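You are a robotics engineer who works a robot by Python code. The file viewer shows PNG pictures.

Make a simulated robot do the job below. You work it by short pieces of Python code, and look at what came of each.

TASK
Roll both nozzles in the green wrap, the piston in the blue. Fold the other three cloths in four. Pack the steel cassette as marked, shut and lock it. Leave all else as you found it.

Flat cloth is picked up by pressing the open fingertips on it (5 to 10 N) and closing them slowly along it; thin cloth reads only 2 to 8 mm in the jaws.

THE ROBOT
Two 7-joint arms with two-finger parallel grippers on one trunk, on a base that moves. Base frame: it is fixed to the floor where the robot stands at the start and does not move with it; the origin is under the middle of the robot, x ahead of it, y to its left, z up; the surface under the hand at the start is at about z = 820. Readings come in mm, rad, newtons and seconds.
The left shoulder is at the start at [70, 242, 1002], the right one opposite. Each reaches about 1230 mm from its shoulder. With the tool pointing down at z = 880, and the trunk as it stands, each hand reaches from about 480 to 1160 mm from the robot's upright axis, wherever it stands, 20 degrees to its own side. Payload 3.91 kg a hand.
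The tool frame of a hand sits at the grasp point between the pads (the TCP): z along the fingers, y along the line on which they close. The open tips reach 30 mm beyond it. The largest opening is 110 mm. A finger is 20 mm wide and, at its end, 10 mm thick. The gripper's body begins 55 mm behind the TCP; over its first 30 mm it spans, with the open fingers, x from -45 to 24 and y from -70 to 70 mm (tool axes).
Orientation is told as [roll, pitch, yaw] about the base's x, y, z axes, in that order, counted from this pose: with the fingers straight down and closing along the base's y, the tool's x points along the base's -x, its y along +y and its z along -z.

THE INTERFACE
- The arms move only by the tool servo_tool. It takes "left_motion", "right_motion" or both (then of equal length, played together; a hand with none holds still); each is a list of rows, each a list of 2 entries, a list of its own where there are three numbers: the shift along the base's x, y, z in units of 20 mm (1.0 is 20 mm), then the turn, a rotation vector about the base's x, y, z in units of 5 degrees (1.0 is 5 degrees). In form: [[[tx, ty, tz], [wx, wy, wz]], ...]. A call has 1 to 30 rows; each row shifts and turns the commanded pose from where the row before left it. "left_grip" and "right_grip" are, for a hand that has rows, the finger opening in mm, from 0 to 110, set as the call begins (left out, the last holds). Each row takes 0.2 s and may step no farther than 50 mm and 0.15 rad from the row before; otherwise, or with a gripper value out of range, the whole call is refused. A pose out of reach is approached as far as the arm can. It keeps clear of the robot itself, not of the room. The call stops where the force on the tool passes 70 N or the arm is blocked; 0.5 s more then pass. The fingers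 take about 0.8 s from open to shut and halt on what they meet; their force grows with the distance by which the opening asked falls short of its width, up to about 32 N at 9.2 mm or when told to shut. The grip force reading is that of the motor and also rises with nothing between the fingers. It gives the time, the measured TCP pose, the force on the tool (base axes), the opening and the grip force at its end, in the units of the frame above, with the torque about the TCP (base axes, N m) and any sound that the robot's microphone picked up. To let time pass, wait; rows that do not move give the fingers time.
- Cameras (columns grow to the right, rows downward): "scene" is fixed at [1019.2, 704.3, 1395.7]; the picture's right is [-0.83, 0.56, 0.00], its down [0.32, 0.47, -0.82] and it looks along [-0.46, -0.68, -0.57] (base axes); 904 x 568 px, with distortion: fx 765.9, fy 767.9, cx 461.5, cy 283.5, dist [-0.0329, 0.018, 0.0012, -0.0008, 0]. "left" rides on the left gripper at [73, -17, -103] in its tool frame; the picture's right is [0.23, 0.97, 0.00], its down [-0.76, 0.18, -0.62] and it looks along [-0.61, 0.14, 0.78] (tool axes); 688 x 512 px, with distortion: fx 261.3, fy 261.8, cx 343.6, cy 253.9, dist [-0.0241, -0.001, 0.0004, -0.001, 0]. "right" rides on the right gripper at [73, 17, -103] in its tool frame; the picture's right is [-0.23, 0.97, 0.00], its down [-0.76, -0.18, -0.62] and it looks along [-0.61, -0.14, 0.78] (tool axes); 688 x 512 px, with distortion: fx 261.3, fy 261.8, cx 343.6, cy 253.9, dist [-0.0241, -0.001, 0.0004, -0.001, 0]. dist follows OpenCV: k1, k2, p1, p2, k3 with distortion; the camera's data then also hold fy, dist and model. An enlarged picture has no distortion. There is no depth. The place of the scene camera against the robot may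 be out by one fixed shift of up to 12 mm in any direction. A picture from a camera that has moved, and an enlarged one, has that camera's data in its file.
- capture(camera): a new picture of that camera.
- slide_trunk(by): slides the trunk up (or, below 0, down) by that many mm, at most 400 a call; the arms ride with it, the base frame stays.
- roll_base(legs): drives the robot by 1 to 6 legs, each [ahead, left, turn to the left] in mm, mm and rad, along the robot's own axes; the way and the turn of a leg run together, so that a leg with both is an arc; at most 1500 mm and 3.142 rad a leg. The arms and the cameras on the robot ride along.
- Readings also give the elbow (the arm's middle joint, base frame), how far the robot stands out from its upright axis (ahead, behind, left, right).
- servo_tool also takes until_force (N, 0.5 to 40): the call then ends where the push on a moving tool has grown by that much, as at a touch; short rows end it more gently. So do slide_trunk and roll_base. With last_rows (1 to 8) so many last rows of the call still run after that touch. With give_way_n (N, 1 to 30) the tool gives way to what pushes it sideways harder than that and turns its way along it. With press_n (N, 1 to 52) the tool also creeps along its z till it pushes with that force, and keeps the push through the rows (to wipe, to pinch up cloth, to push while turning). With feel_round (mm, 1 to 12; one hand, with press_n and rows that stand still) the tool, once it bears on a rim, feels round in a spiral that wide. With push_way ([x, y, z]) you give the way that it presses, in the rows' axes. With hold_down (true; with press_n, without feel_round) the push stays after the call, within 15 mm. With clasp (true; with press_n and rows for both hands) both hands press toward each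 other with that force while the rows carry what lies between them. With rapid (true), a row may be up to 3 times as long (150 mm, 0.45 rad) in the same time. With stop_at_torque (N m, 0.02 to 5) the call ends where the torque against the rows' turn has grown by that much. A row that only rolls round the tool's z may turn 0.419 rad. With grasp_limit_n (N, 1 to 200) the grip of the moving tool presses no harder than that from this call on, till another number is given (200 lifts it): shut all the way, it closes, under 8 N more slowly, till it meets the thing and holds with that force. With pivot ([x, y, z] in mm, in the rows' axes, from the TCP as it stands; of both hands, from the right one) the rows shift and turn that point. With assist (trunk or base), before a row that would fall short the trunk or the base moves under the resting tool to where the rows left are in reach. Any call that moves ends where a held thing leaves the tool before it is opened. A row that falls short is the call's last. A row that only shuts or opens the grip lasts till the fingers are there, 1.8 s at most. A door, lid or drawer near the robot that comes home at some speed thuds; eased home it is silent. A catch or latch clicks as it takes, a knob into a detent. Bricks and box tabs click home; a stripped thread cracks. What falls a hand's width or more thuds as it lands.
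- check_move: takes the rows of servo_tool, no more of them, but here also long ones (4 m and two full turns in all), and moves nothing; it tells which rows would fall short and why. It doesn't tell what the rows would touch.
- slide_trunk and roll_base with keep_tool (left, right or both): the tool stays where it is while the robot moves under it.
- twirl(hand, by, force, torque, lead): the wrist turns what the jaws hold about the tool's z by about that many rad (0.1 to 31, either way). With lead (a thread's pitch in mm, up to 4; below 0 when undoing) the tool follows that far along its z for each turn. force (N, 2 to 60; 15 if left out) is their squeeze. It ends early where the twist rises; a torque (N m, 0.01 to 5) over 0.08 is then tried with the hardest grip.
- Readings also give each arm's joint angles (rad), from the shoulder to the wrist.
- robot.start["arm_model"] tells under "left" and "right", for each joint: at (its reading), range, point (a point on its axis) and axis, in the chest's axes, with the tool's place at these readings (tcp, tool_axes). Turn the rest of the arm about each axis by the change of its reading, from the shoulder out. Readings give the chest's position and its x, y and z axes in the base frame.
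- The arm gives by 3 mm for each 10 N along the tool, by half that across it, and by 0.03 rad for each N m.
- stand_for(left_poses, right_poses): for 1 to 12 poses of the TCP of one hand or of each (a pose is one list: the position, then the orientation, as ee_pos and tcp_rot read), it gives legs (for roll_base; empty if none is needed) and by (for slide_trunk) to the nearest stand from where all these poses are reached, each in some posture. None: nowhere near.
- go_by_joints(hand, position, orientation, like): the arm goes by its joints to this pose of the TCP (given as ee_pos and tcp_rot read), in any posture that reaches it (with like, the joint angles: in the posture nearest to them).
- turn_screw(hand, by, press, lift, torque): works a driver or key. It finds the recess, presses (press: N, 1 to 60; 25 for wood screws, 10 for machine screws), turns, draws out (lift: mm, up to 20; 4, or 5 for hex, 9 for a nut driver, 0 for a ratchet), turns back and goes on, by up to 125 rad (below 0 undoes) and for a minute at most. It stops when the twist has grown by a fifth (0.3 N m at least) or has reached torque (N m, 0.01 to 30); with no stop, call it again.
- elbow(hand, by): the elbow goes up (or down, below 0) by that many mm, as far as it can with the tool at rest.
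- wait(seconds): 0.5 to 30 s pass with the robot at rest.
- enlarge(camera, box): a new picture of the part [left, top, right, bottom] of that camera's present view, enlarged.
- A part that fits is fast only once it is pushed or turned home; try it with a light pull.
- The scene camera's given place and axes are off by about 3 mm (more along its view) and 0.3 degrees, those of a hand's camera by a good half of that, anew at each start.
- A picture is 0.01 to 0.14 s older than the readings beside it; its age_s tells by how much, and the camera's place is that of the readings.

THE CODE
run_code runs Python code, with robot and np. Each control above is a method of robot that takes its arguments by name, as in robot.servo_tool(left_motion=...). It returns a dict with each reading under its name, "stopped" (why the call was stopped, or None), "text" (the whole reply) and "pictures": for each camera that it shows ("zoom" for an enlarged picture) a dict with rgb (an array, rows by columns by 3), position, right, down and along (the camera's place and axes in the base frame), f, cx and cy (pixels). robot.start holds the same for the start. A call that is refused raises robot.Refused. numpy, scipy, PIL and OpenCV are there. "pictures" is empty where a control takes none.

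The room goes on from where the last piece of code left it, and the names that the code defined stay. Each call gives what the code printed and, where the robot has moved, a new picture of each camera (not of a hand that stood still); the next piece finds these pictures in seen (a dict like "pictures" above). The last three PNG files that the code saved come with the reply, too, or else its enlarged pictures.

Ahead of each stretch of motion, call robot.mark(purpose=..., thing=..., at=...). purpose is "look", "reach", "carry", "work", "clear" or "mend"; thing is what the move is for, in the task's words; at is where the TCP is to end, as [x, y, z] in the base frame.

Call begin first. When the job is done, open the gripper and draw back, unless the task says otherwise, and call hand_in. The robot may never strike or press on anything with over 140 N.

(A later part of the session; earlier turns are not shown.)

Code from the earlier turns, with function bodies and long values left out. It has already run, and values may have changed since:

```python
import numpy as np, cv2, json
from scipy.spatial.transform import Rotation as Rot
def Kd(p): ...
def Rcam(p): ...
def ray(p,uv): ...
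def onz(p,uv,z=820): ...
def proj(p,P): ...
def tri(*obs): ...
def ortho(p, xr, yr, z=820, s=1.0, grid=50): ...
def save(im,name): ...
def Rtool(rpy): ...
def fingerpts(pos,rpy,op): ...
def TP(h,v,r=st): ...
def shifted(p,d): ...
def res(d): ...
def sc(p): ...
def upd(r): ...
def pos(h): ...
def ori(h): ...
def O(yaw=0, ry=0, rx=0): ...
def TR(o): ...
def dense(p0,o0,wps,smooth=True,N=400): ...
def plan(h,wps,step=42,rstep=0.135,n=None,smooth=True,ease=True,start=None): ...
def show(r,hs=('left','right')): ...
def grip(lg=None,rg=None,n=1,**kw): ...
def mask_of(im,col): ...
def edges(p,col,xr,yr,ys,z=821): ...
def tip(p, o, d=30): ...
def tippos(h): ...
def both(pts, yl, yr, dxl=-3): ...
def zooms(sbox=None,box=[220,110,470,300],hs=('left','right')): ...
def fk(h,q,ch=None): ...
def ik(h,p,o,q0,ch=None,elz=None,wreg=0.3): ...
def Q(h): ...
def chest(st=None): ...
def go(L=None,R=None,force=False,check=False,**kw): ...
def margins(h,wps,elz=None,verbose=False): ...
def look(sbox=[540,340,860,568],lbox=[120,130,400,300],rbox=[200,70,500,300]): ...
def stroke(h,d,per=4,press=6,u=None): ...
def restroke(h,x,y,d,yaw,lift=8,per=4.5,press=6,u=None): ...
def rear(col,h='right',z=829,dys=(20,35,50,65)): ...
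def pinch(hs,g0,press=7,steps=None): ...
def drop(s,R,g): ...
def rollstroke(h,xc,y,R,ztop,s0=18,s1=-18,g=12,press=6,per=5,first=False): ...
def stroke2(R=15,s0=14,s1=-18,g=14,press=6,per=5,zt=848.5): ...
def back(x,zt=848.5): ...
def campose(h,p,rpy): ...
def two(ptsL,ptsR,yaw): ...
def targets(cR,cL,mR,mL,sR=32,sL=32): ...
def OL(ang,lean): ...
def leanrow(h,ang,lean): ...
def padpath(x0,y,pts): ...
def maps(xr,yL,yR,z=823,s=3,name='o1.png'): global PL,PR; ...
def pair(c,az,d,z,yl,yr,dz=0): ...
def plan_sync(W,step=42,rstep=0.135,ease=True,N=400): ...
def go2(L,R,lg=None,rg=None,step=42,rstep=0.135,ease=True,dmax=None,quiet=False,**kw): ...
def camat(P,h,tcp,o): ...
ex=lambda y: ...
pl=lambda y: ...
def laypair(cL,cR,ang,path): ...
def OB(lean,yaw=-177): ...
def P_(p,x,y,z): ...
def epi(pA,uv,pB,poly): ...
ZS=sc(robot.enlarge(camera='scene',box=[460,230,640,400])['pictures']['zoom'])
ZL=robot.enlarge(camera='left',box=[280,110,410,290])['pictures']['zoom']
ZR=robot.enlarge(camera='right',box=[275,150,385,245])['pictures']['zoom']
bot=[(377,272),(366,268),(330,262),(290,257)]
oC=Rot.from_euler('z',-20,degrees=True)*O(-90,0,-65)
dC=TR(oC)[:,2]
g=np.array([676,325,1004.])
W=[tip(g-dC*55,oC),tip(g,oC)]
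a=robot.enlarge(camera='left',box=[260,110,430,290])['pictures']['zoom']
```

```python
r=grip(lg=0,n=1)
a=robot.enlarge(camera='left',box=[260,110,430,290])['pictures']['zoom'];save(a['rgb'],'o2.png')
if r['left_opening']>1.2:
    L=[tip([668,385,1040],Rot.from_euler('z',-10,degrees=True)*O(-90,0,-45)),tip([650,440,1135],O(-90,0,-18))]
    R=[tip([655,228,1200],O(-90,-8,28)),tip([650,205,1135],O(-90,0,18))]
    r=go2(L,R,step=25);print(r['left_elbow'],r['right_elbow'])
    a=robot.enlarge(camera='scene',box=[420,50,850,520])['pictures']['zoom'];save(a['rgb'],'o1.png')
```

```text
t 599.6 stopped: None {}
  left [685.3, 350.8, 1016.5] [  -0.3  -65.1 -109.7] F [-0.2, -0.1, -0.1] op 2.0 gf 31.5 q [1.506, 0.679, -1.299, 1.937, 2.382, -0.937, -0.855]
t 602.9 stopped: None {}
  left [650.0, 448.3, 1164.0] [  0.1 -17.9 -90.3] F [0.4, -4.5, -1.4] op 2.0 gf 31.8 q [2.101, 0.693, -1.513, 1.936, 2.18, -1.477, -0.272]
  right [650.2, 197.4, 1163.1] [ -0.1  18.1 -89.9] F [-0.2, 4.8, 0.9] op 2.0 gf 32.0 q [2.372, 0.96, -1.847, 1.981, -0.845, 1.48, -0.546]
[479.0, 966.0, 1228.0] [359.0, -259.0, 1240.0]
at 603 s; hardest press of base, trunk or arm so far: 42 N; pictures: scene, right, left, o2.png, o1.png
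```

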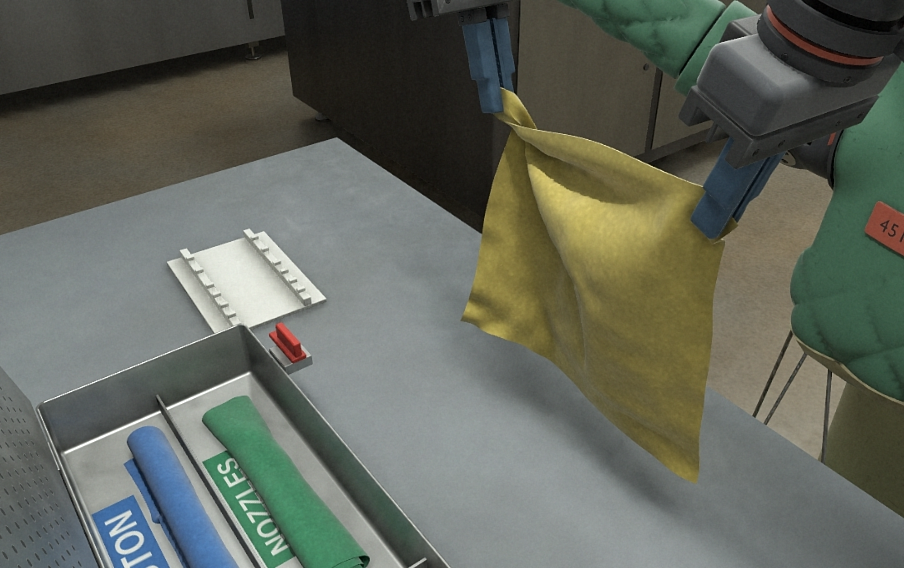

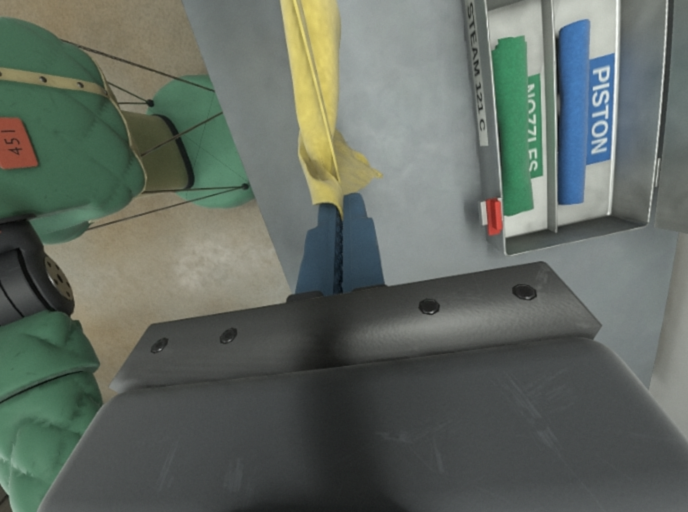

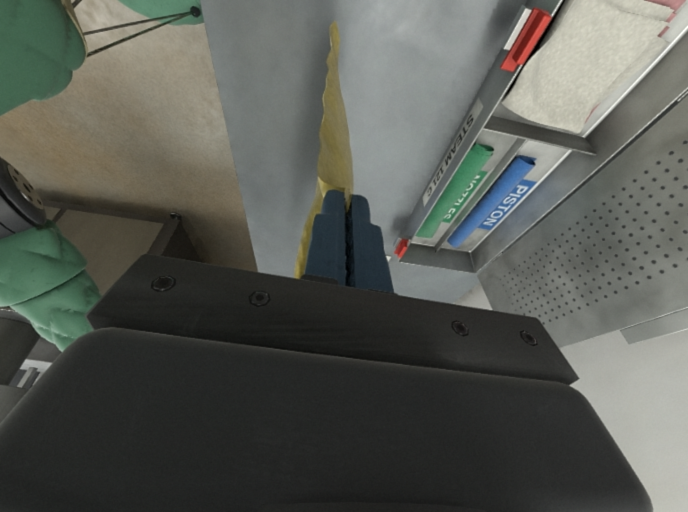

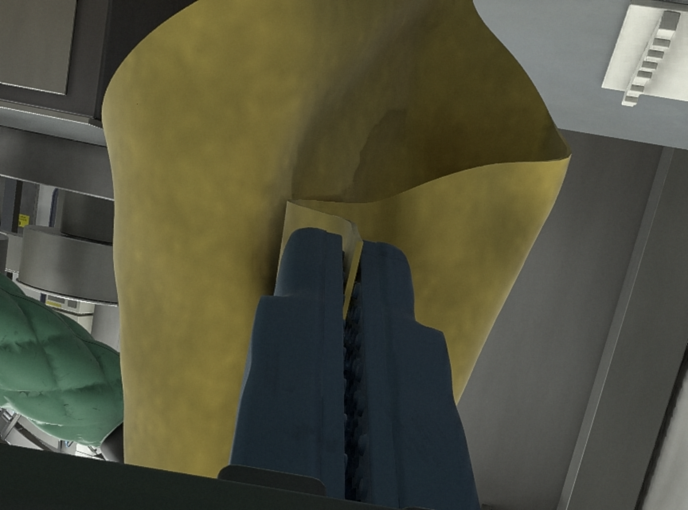

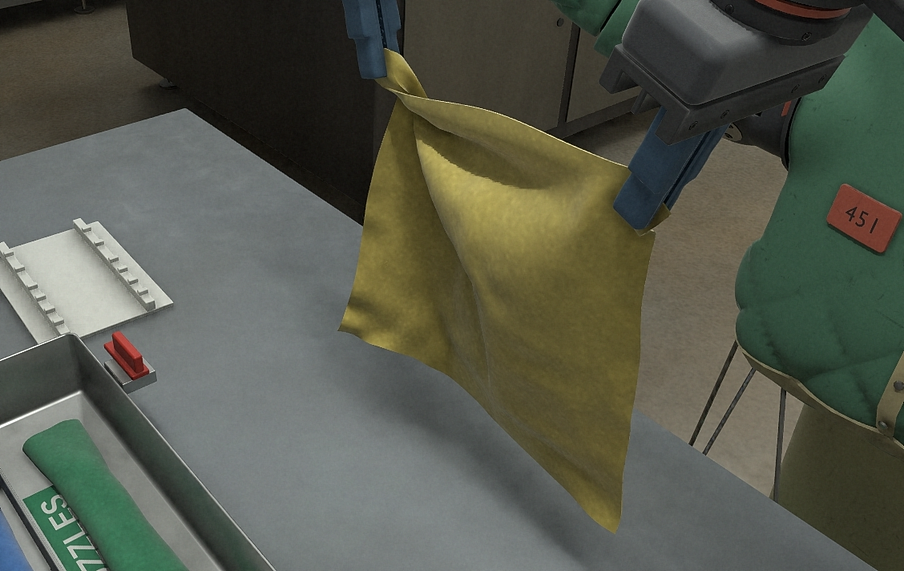

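```python
a=robot.enlarge(camera='scene',box=[465,70,615,200])['pictures']['zoom']
b=robot.enlarge(camera='right',box=[280,100,390,240])['pictures']['zoom']
c=robot.enlarge(camera='scene',box=[450,110,740,490])['pictures']['zoom']
```

```text
at 607 s; hardest press of base, trunk or arm so far: 42 N; pictures: 933_zoom.png, 934_zoom.png, 935_zoom.png
```

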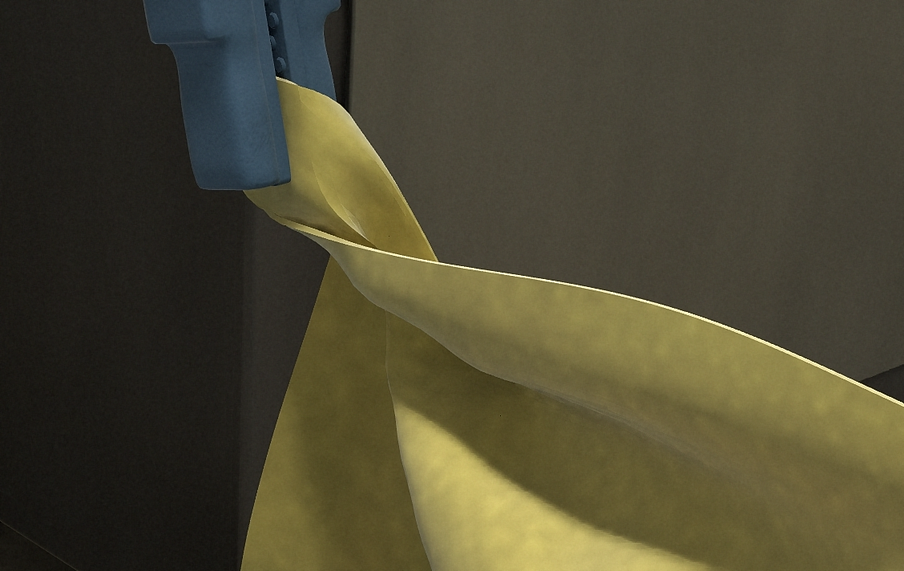

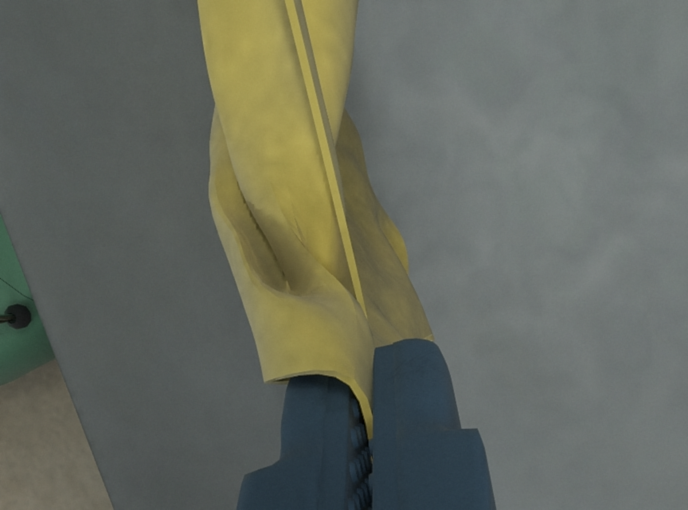

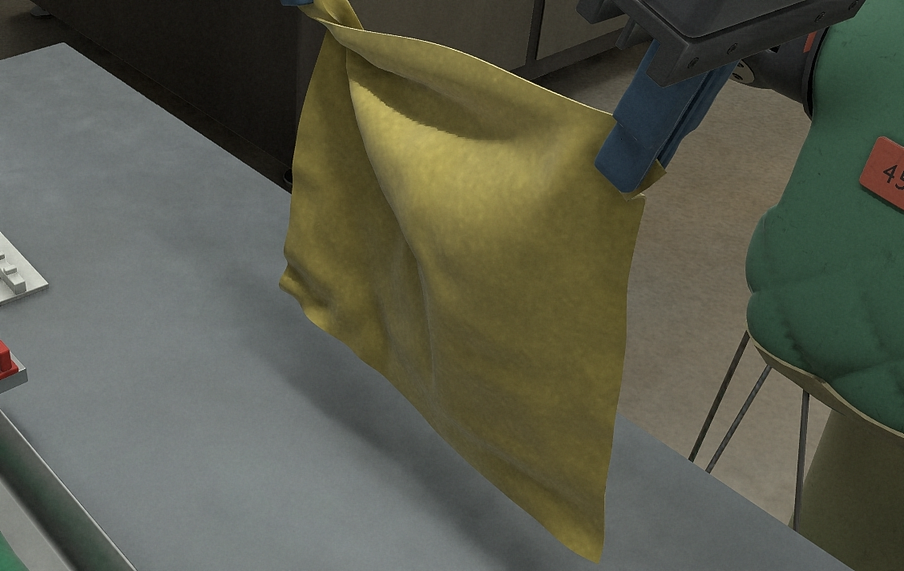

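```python
L=[tip([710,440,1135],O(-90,0,-18)),tip([768,440,1120],O(-90,0,-16))]
R=[tip([710,210,1135],O(-30,0,18)),tip([768,206,1120],O(30,0,16))]
path=[(765,1085),(725,1045),(640,965),(560,885),(502,836),(487,828)]
L2=[tip([x,440,z],O(-90,0,-14+i*1.5)) for i,(x,z) in enumerate(path)];R2=[tip([x,203,z],O(30,0,14-i*1.5)) for i,(x,z) in enumerate(path)]
go(L=L+L2,R=R+R2,check=True)
robot.mark(purpose='mend',thing='yellow cloth',at=L2[-1][0].round().tolist())
r=go2(L,R,step=30)
a=robot.enlarge(camera='scene',box=[330,80,700,568])['pictures']['zoom'];save(a['rgb'],'o1.png')
```

```text
CHECK right hand would fall short: row 27 (row 27: joint 4 at its end (1 is at the shoulder); short by 19.0 mm and 0.017 rad; the last pose is in reach with the trunk moved by -100.0 mm; with assist the robot looks for a place from which the rows are in reach) {'left': ((0.05, 4), 0.0, 1122), 'right': ((0.0, 4), 17.8, 1120)}
t 610.8 stopped: None {}
  left [768.6, 448.5, 1147.9] [ -0.1 -16.  -90.2] F [0.1, -2.6, -0.9] op 2.0 gf 31.9 q [2.035, 0.6, -1.553, 1.691, 2.103, -1.538, -0.433]
  right [767.6, 196.5, 1148.8] [14.5 -8.1 28.7] F [0.0, 3.0, 0.5] op 2.0 gf 31.8 q [2.04, 0.86, -1.557, 1.744, -1.035, 1.632, -2.677]
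at 611 s; hardest press of base, trunk or arm so far: 42 N; pictures: scene, right, left, o1.png
```

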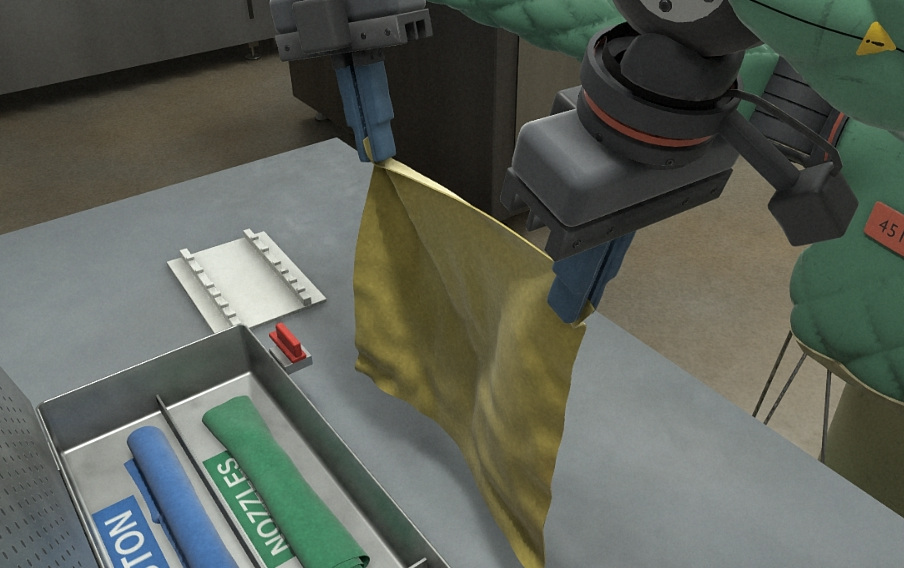

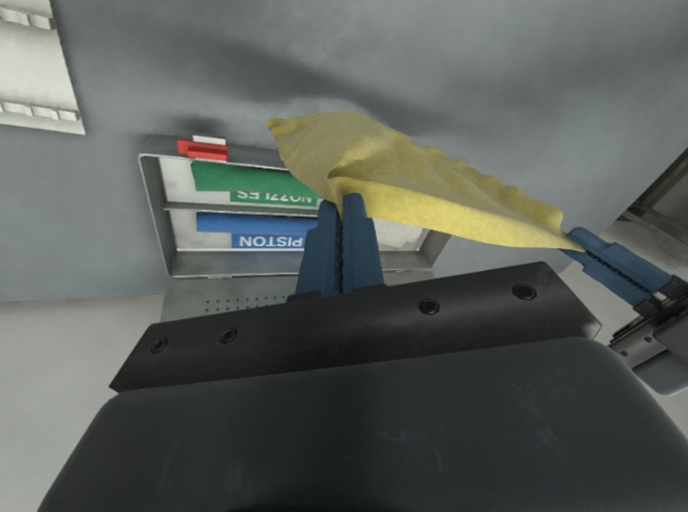

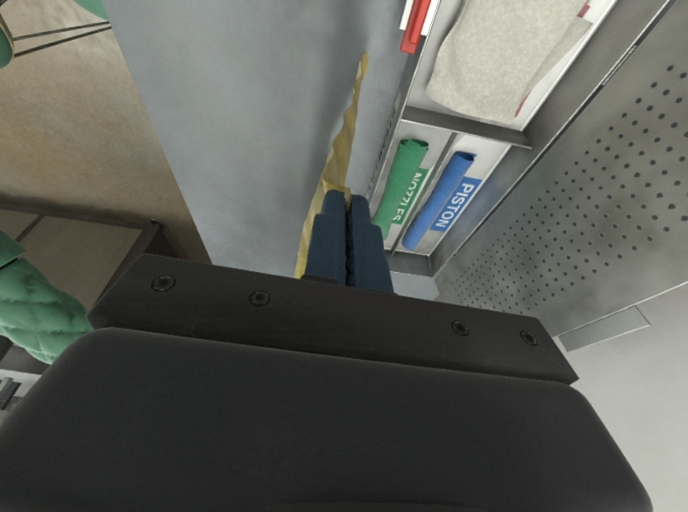

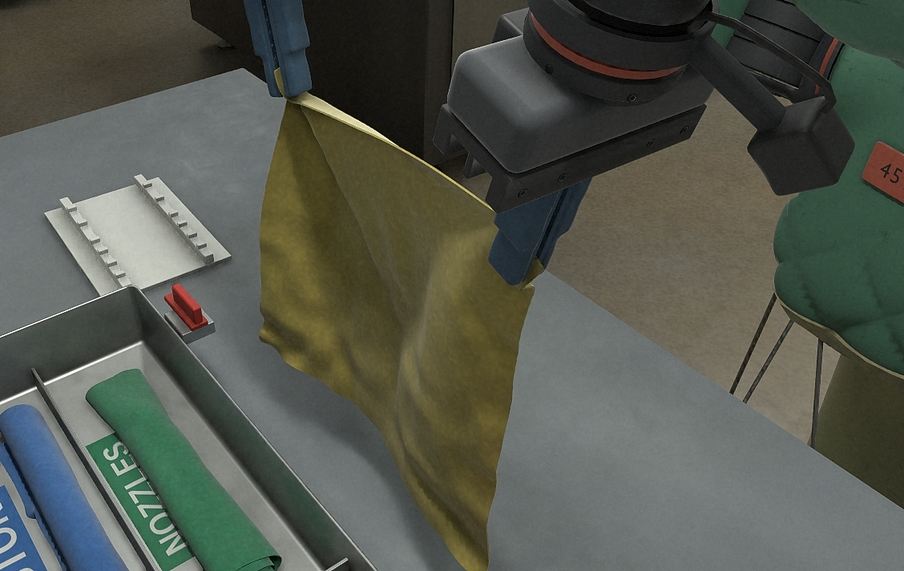

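```python
path=[(790,1110),(788,1085),(750,1045),(666,965),(588,885),(532,836),(517,828)]
L2=[tip([x,422,z],O(-90,i*1.3,-15+i*1.5)) for i,(x,z) in enumerate(path)];R2=[tip([x,187,z],O(30,i*1.3,15-i*1.5)) for i,(x,z) in enumerate(path)]
go(L=L2,R=R2,check=True)
robot.mark(purpose='mend',thing='yellow cloth',at=L2[-1][0].round().tolist())
r=go2(L2,R2,step=30)
a=robot.enlarge(camera='scene',box=[330,220,760,568])['pictures']['zoom'];save(a['rgb'],'o1.png')
```

```text
CHECK every row is in reach {'left': ((0.18, 4), 0.0, 1123), 'right': ((0.08, 4), 0.0, 1122)}
t 615.6 stopped: None {}
  left [521.5, 426.4, 858.5] [ -7.7  -6.3 -89.6] F [1.0, -2.2, 1.5] op 2.0 gf 32.6 q [1.874, 0.637, -1.773, 2.335, 1.857, -1.271, 0.045]
  right [520.8, 184.8, 857.5] [ 9.   3.7 30.5] F [0.1, 1.7, 0.7] op 2.0 gf 31.9 q [1.845, 1.117, -1.758, 2.438, -1.299, 1.454, -2.363]
at 616 s; hardest press of base, trunk or arm so far: 42 N; pictures: scene, right, left, o1.png
```

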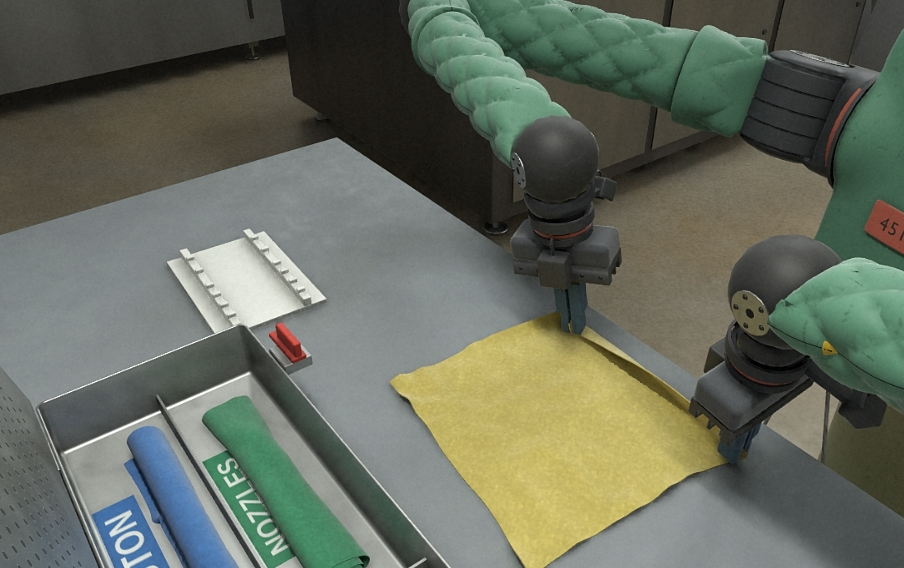

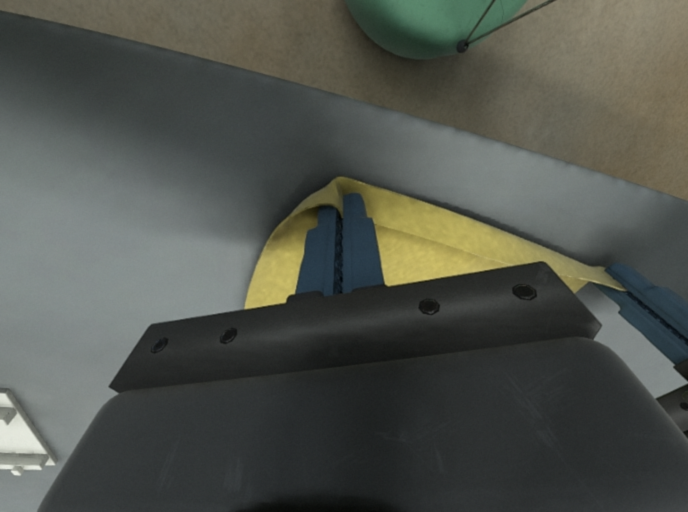

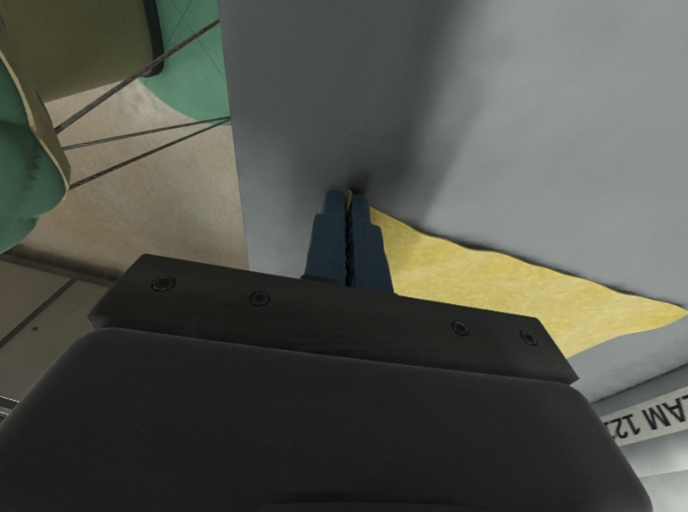

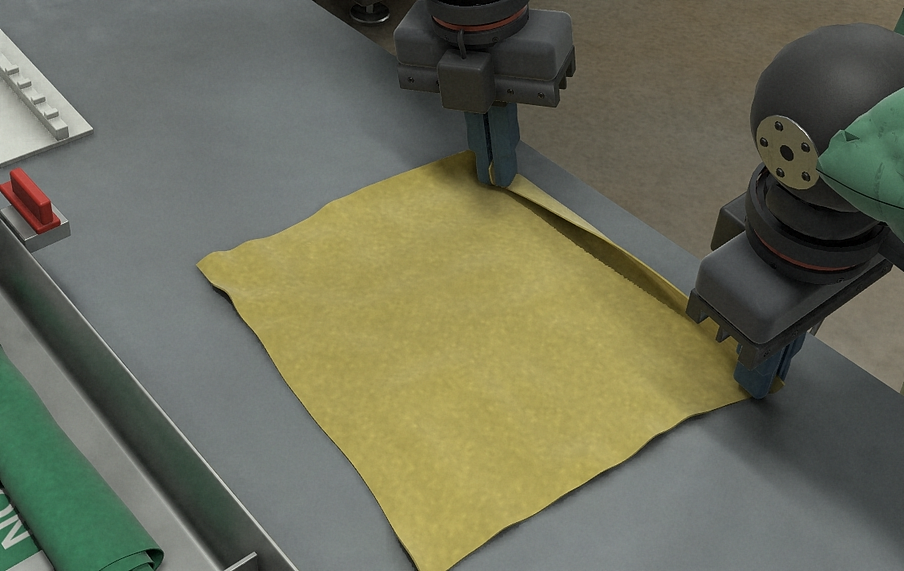

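```python
L=[tip([508,424,838],O(-90,8,-6)),tip([506,426,868],O(-90,8,-6))];R=[tip([508,180,838],O(30,8,8)),tip([506,176,868],O(30,8,8))]
robot.mark(purpose='clear',thing='yellow cloth',at=L[-1][0].round().tolist())
r=go2(L,R,lg=22,rg=22,step=12,quiet=True)
L=[tip([560,424,905],O(-90,4,-3)),tip([635,410,905],O(-90))];R=[tip([560,178,905],O(-25,4,4)),tip([635,180,905],O(-90))]
robot.mark(purpose='mend',thing='yellow cloth',at=[635,410,852])
r=go2(L,R,lg=50,rg=50)
PS=sc(robot.capture(camera='scene')['pictures']['scene'])
maps((460,820),(290,490),(110,290),z=821.6,s=2.2)
save(ortho(PS,(460,820),(110,490),z=821.6,s=2.2,grid=20),'o2.png')
```

```text
t 622.2 stopped: None {}
  left [635.0, 410.0, 934.4] [ -0.4   0.1 -90.2] F [0.3, -0.1, 0.2] op 49.8 gf 0.0 q [1.979, 0.552, -1.754, 2.094, 1.888, -1.435, -0.094]
  right [635.1, 181.1, 934.6] [ -0.1  -0.3 -89.3] F [-0.2, -0.2, 0.2] op 49.8 gf 0.0 q [2.086, 0.981, -1.888, 2.218, -1.286, 1.504, -0.389]
at 622 s; hardest press of base, trunk or arm so far: 42 N; pictures: scene, right, left, o1.png, o2.png
```

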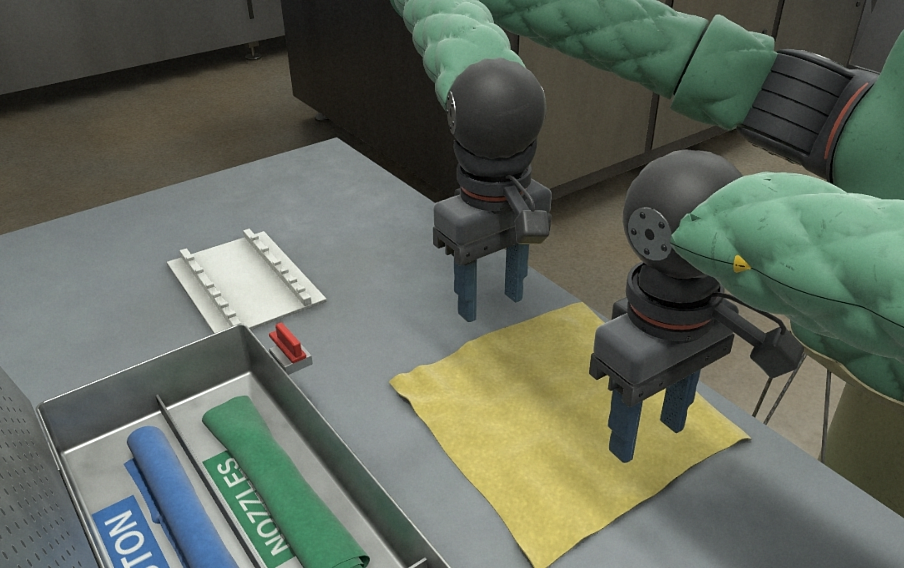

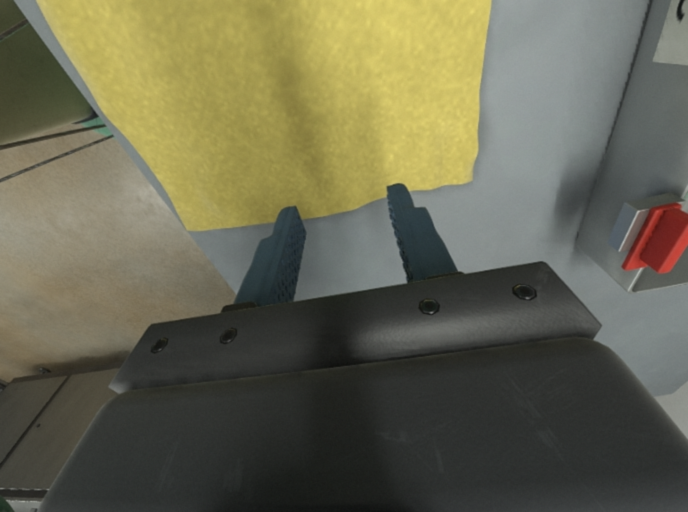

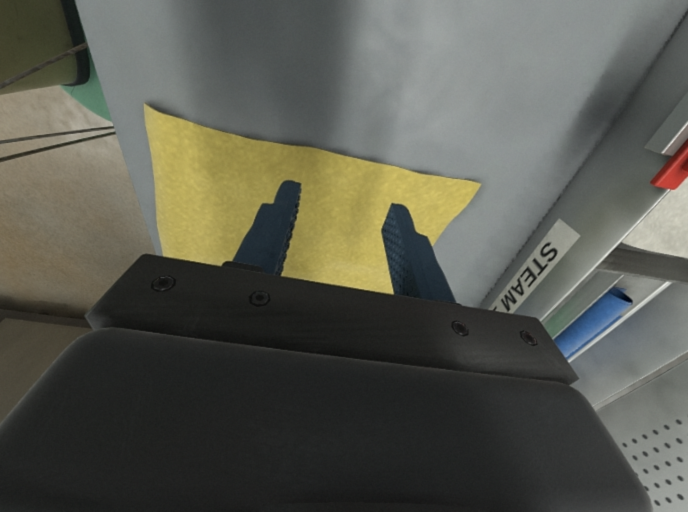

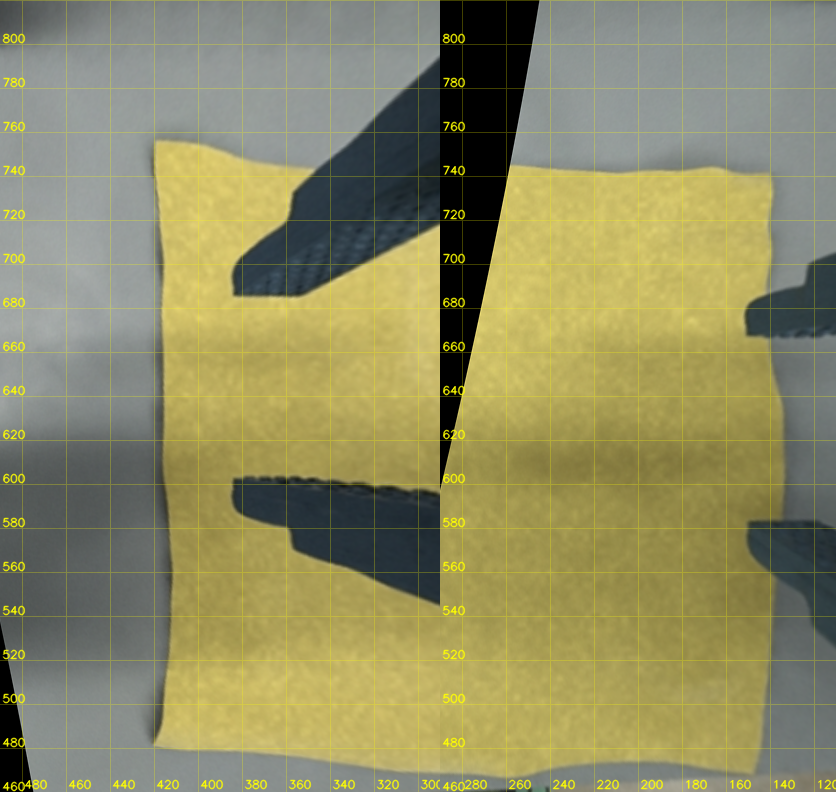

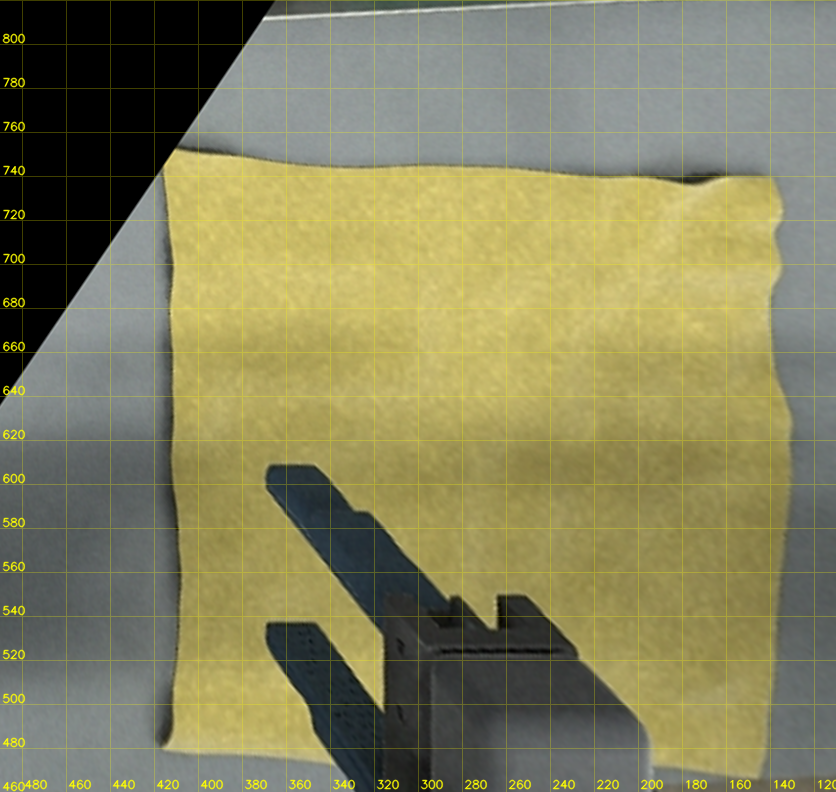

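```python
oY=O(-92)
go2([([616,389,885],oY),([615,388,854.5],oY)],[([608,163,885],oY),([607,162,854.5],oY)],quiet=True)
robot.mark(purpose='work',thing='yellow cloth',at=[505,418,985])
r=pinch(('left','right'),50,press=9,steps=[42,34,26,18,10])
if min(r['left_opening'],r['right_opening'])>1.2:
    r=go2([([615,388,900],oY),([585,400,975],O(-91,6)),tip([503,418,958],O(-90,16))],[([607,162,900],oY),([581,174,975],O(-91,6)),tip([503,192,958],O(-90,16))],dmax=229,step=34)
a=robot.enlarge(camera='scene',box=[520,170,860,500])['pictures']['zoom'];save(a['rgb'],'o1.png')
a=robot.enlarge(camera='left',box=[310,90,430,210])['pictures']['zoom'];save(a['rgb'],'o2.png')
```

```text
t 624.9 stopped: None {}
  left [615.0, 387.6, 851.9] [  0.1   0.2 -91.9] F [0.7, 1.2, 9.5] op 49.8 gf 0.0 q [1.895, 0.497, -1.822, 2.14, 1.758, -1.346, -0.028]
  right [606.7, 161.7, 851.4] [  0.1   0.  -92.3] F [-1.1, 0.9, 9.6] op 49.8 gf 0.1 q [1.991, 1.051, -1.951, 2.307, -1.435, 1.424, -0.311]
t 633.4 stopped: None {}
  left [615.0, 387.3, 851.8] [  0.5   0.2 -91.7] F [0.1, 0.9, 7.9] op 2.8 gf 7.3 q [1.895, 0.497, -1.82, 2.143, 1.749, -1.347, -0.019]
  right [607.2, 161.8, 851.4] [  0.3  -0.1 -92.3] F [0.2, -0.9, 9.1] op 2.7 gf 7.5 q [1.991, 1.049, -1.951, 2.309, -1.438, 1.426, -0.307]
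t 635.5 stopped: None {}
  left [510.9, 418.7, 983.1] [-15.9  -0.3 -90.2] F [0.4, -0.4, -0.6] op 2.7 gf 6.6 q [2.002, 0.592, -1.648, 2.224, 2.227, -1.482, -0.007]
  right [510.7, 191.5, 983.7] [-16.3   0.3 -90.2] F [-0.6, 0.1, -0.1] op 2.5 gf 7.6 q [2.154, 1.018, -1.82, 2.339, -0.915, 1.62, -0.276]
at 636 s; hardest press of base, trunk or arm so far: 42 N; pictures: scene, right, left, o1.png, o2.png
```

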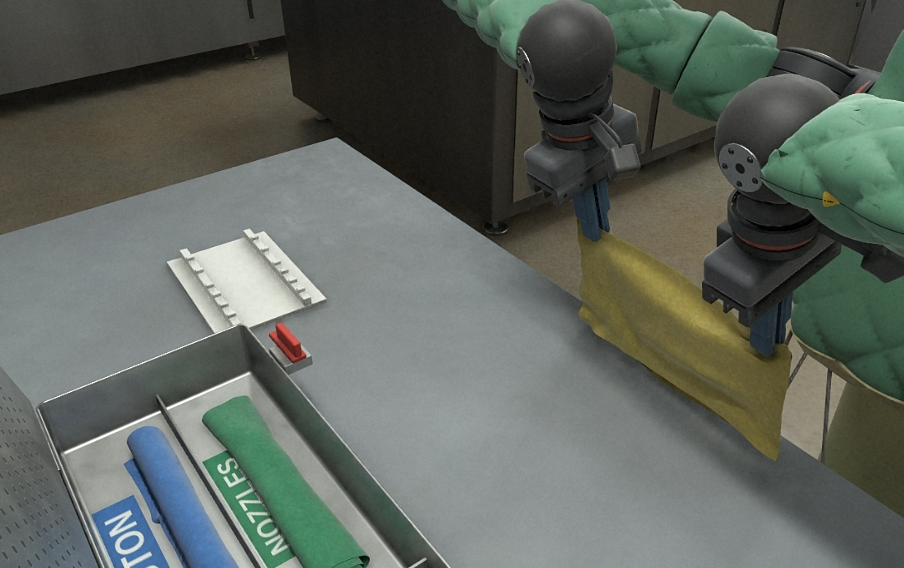

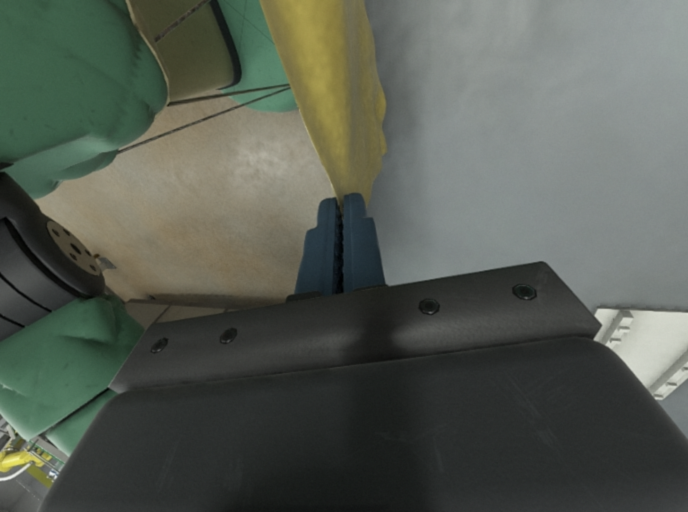

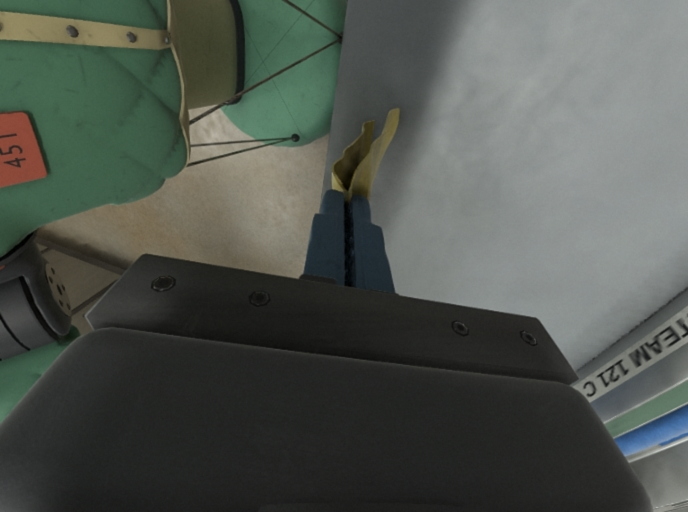

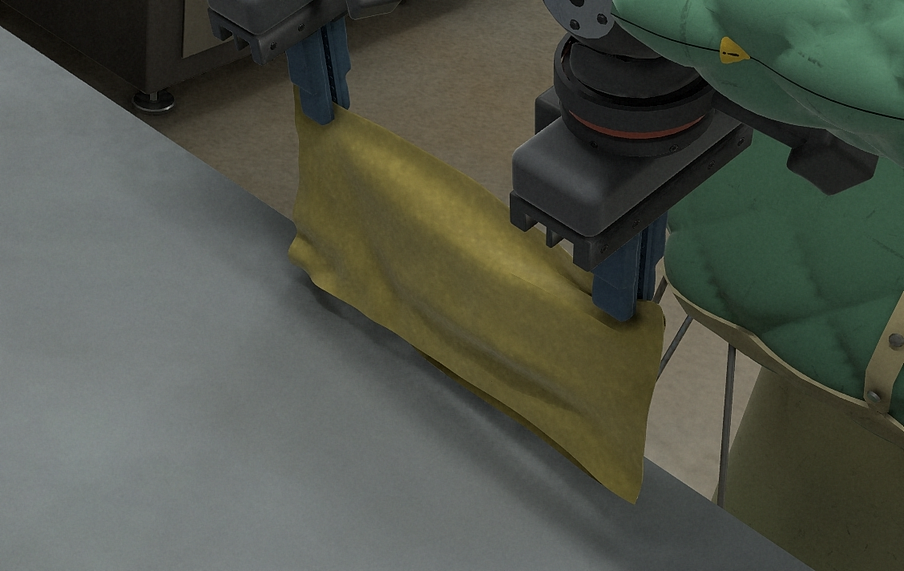

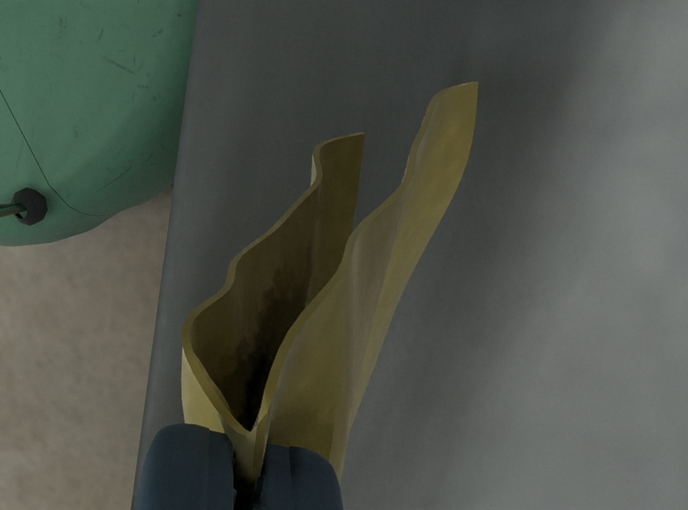

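```python
path=[(420,950,26),(415,895,32),(462,856,38),(560,838,42),(650,832,42)]
L=[tip([x,418,z],O(-90,a)) for x,z,a in path];R=[tip([x,192,z],O(-90,a)) for x,z,a in path]
go(L=L,R=R,check=True)
robot.mark(purpose='work',thing='yellow cloth',at=L[-1][0].round().tolist())
r=go2(L,R,dmax=229,step=30)
a=robot.enlarge(camera='left',box=[200,40,460,300])['pictures']['zoom'];save(a['rgb'],'o2.png')
a=robot.enlarge(camera='right',box=[150,0,420,270])['pictures']['zoom'];save(a['rgb'],'o3.png')
```

```text
CHECK every row is in reach {'left': ((0.19, 4), 0.0, 1123), 'right': ((0.07, 4), 0.0, 1123)}
t 641.4 stopped: None {}
  left [670.6, 417.8, 854.1] [-42.4   0.2 -90.1] F [0.5, 0.0, 0.3] op 2.7 gf 7.2 q [1.719, 0.492, -1.761, 1.763, 2.361, -1.682, -0.344]
  right [670.3, 192.2, 854.2] [-41.9   0.2 -90.1] F [-0.1, -0.9, 0.2] op 2.5 gf 7.5 q [1.861, 0.812, -1.948, 1.873, -0.817, 1.751, -0.562]
at 641 s; hardest press of base, trunk or arm so far: 42 N; pictures: scene, right, left, o2.png, o3.png
```

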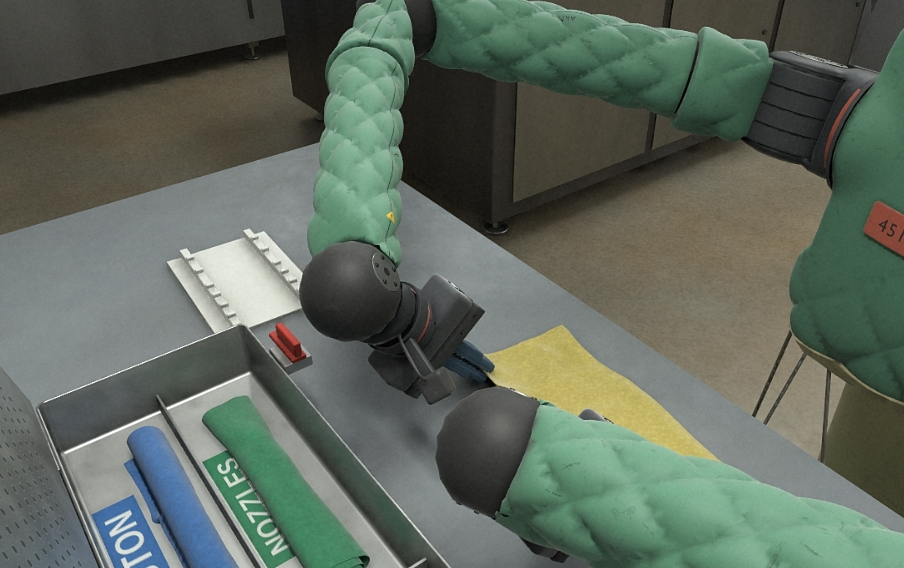

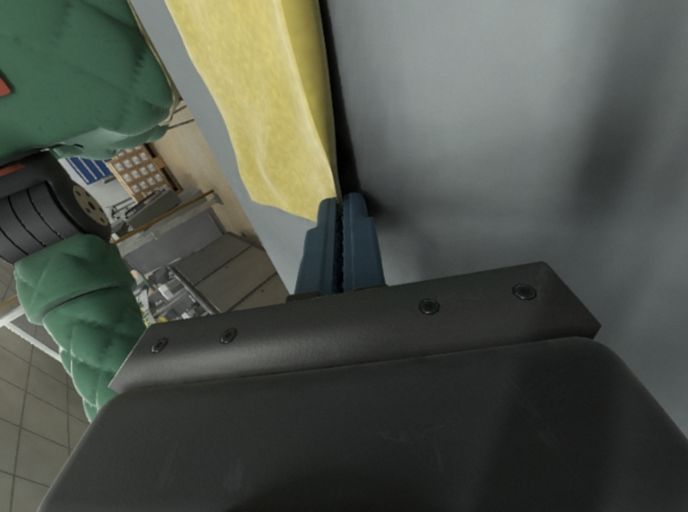

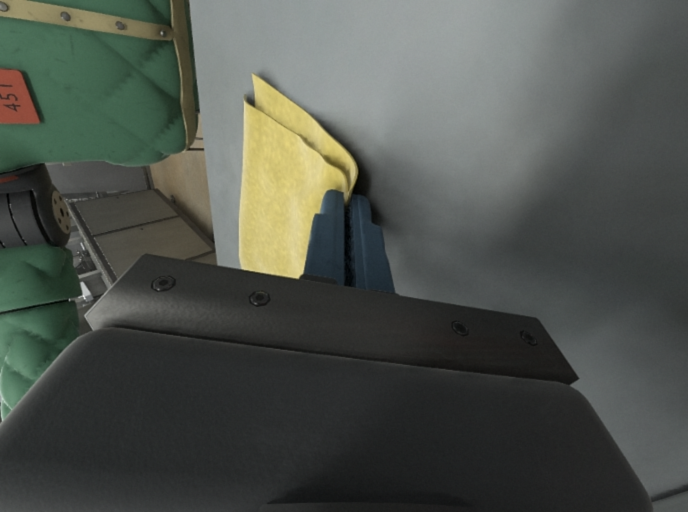

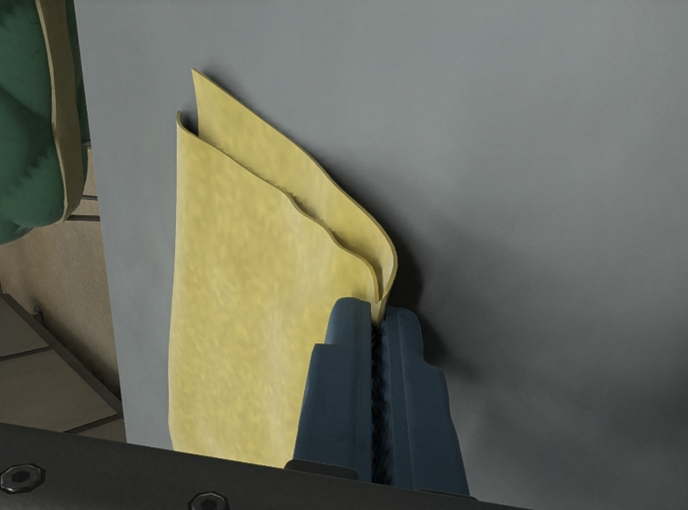

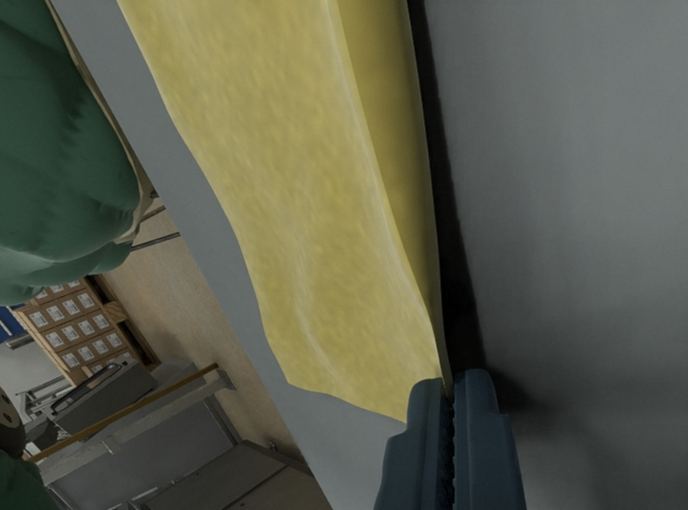

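```python
pl=lambda y:[tip([653,y,837],O(-90,42)),tip([673,y,856],O(-90,38))]
robot.mark(purpose='clear',thing='yellow cloth',at=pl(418)[-1][0].round().tolist())
go2(pl(418),pl(192),lg=16,rg=16,step=8,quiet=True)
L=[tip([672,410,888],O(-90,24)),tip([640,365,915],O(-50,8)),tip([600,305,915],O(0))]
R=[tip([672,170,890],O(-90,24)),tip([690,90,940],O(-90,8)),tip([700,30,975],O(-90))]
robot.mark(purpose='reach',thing='yellow cloth',at=L[-1][0].round().tolist())
r=go2(L,R,lg=54,rg=40)
PL=robot.capture(camera='left')['pictures']['left'];PS=sc(robot.capture(camera='scene')['pictures']['scene'])
save(np.vstack([ortho(PL,(490,710),(130,490),z=823,s=2.5,grid=20),ortho(PS,(490,710),(130,490),z=823,s=2.5,grid=20)]),'o1.png')
```

```text
t 647.2 stopped: None {}
  left [600.0, 304.9, 945.2] [ 0.3 -0.2  0.1] F [0.2, -0.3, -0.1] op 53.8 gf 0.0 q [2.218, 0.297, -1.941, 2.046, 2.072, -1.189, 1.525]
  right [699.5, 29.4, 1005.9] [ -0.2   0.1 -90.1] F [0.3, -0.1, -0.1] op 40.5 gf 0.1 q [2.126, 1.145, -1.841, 1.998, -1.274, 1.693, -0.717]
at 647 s; hardest press of base, trunk or arm so far: 42 N; pictures: scene, right, left, o1.png
```

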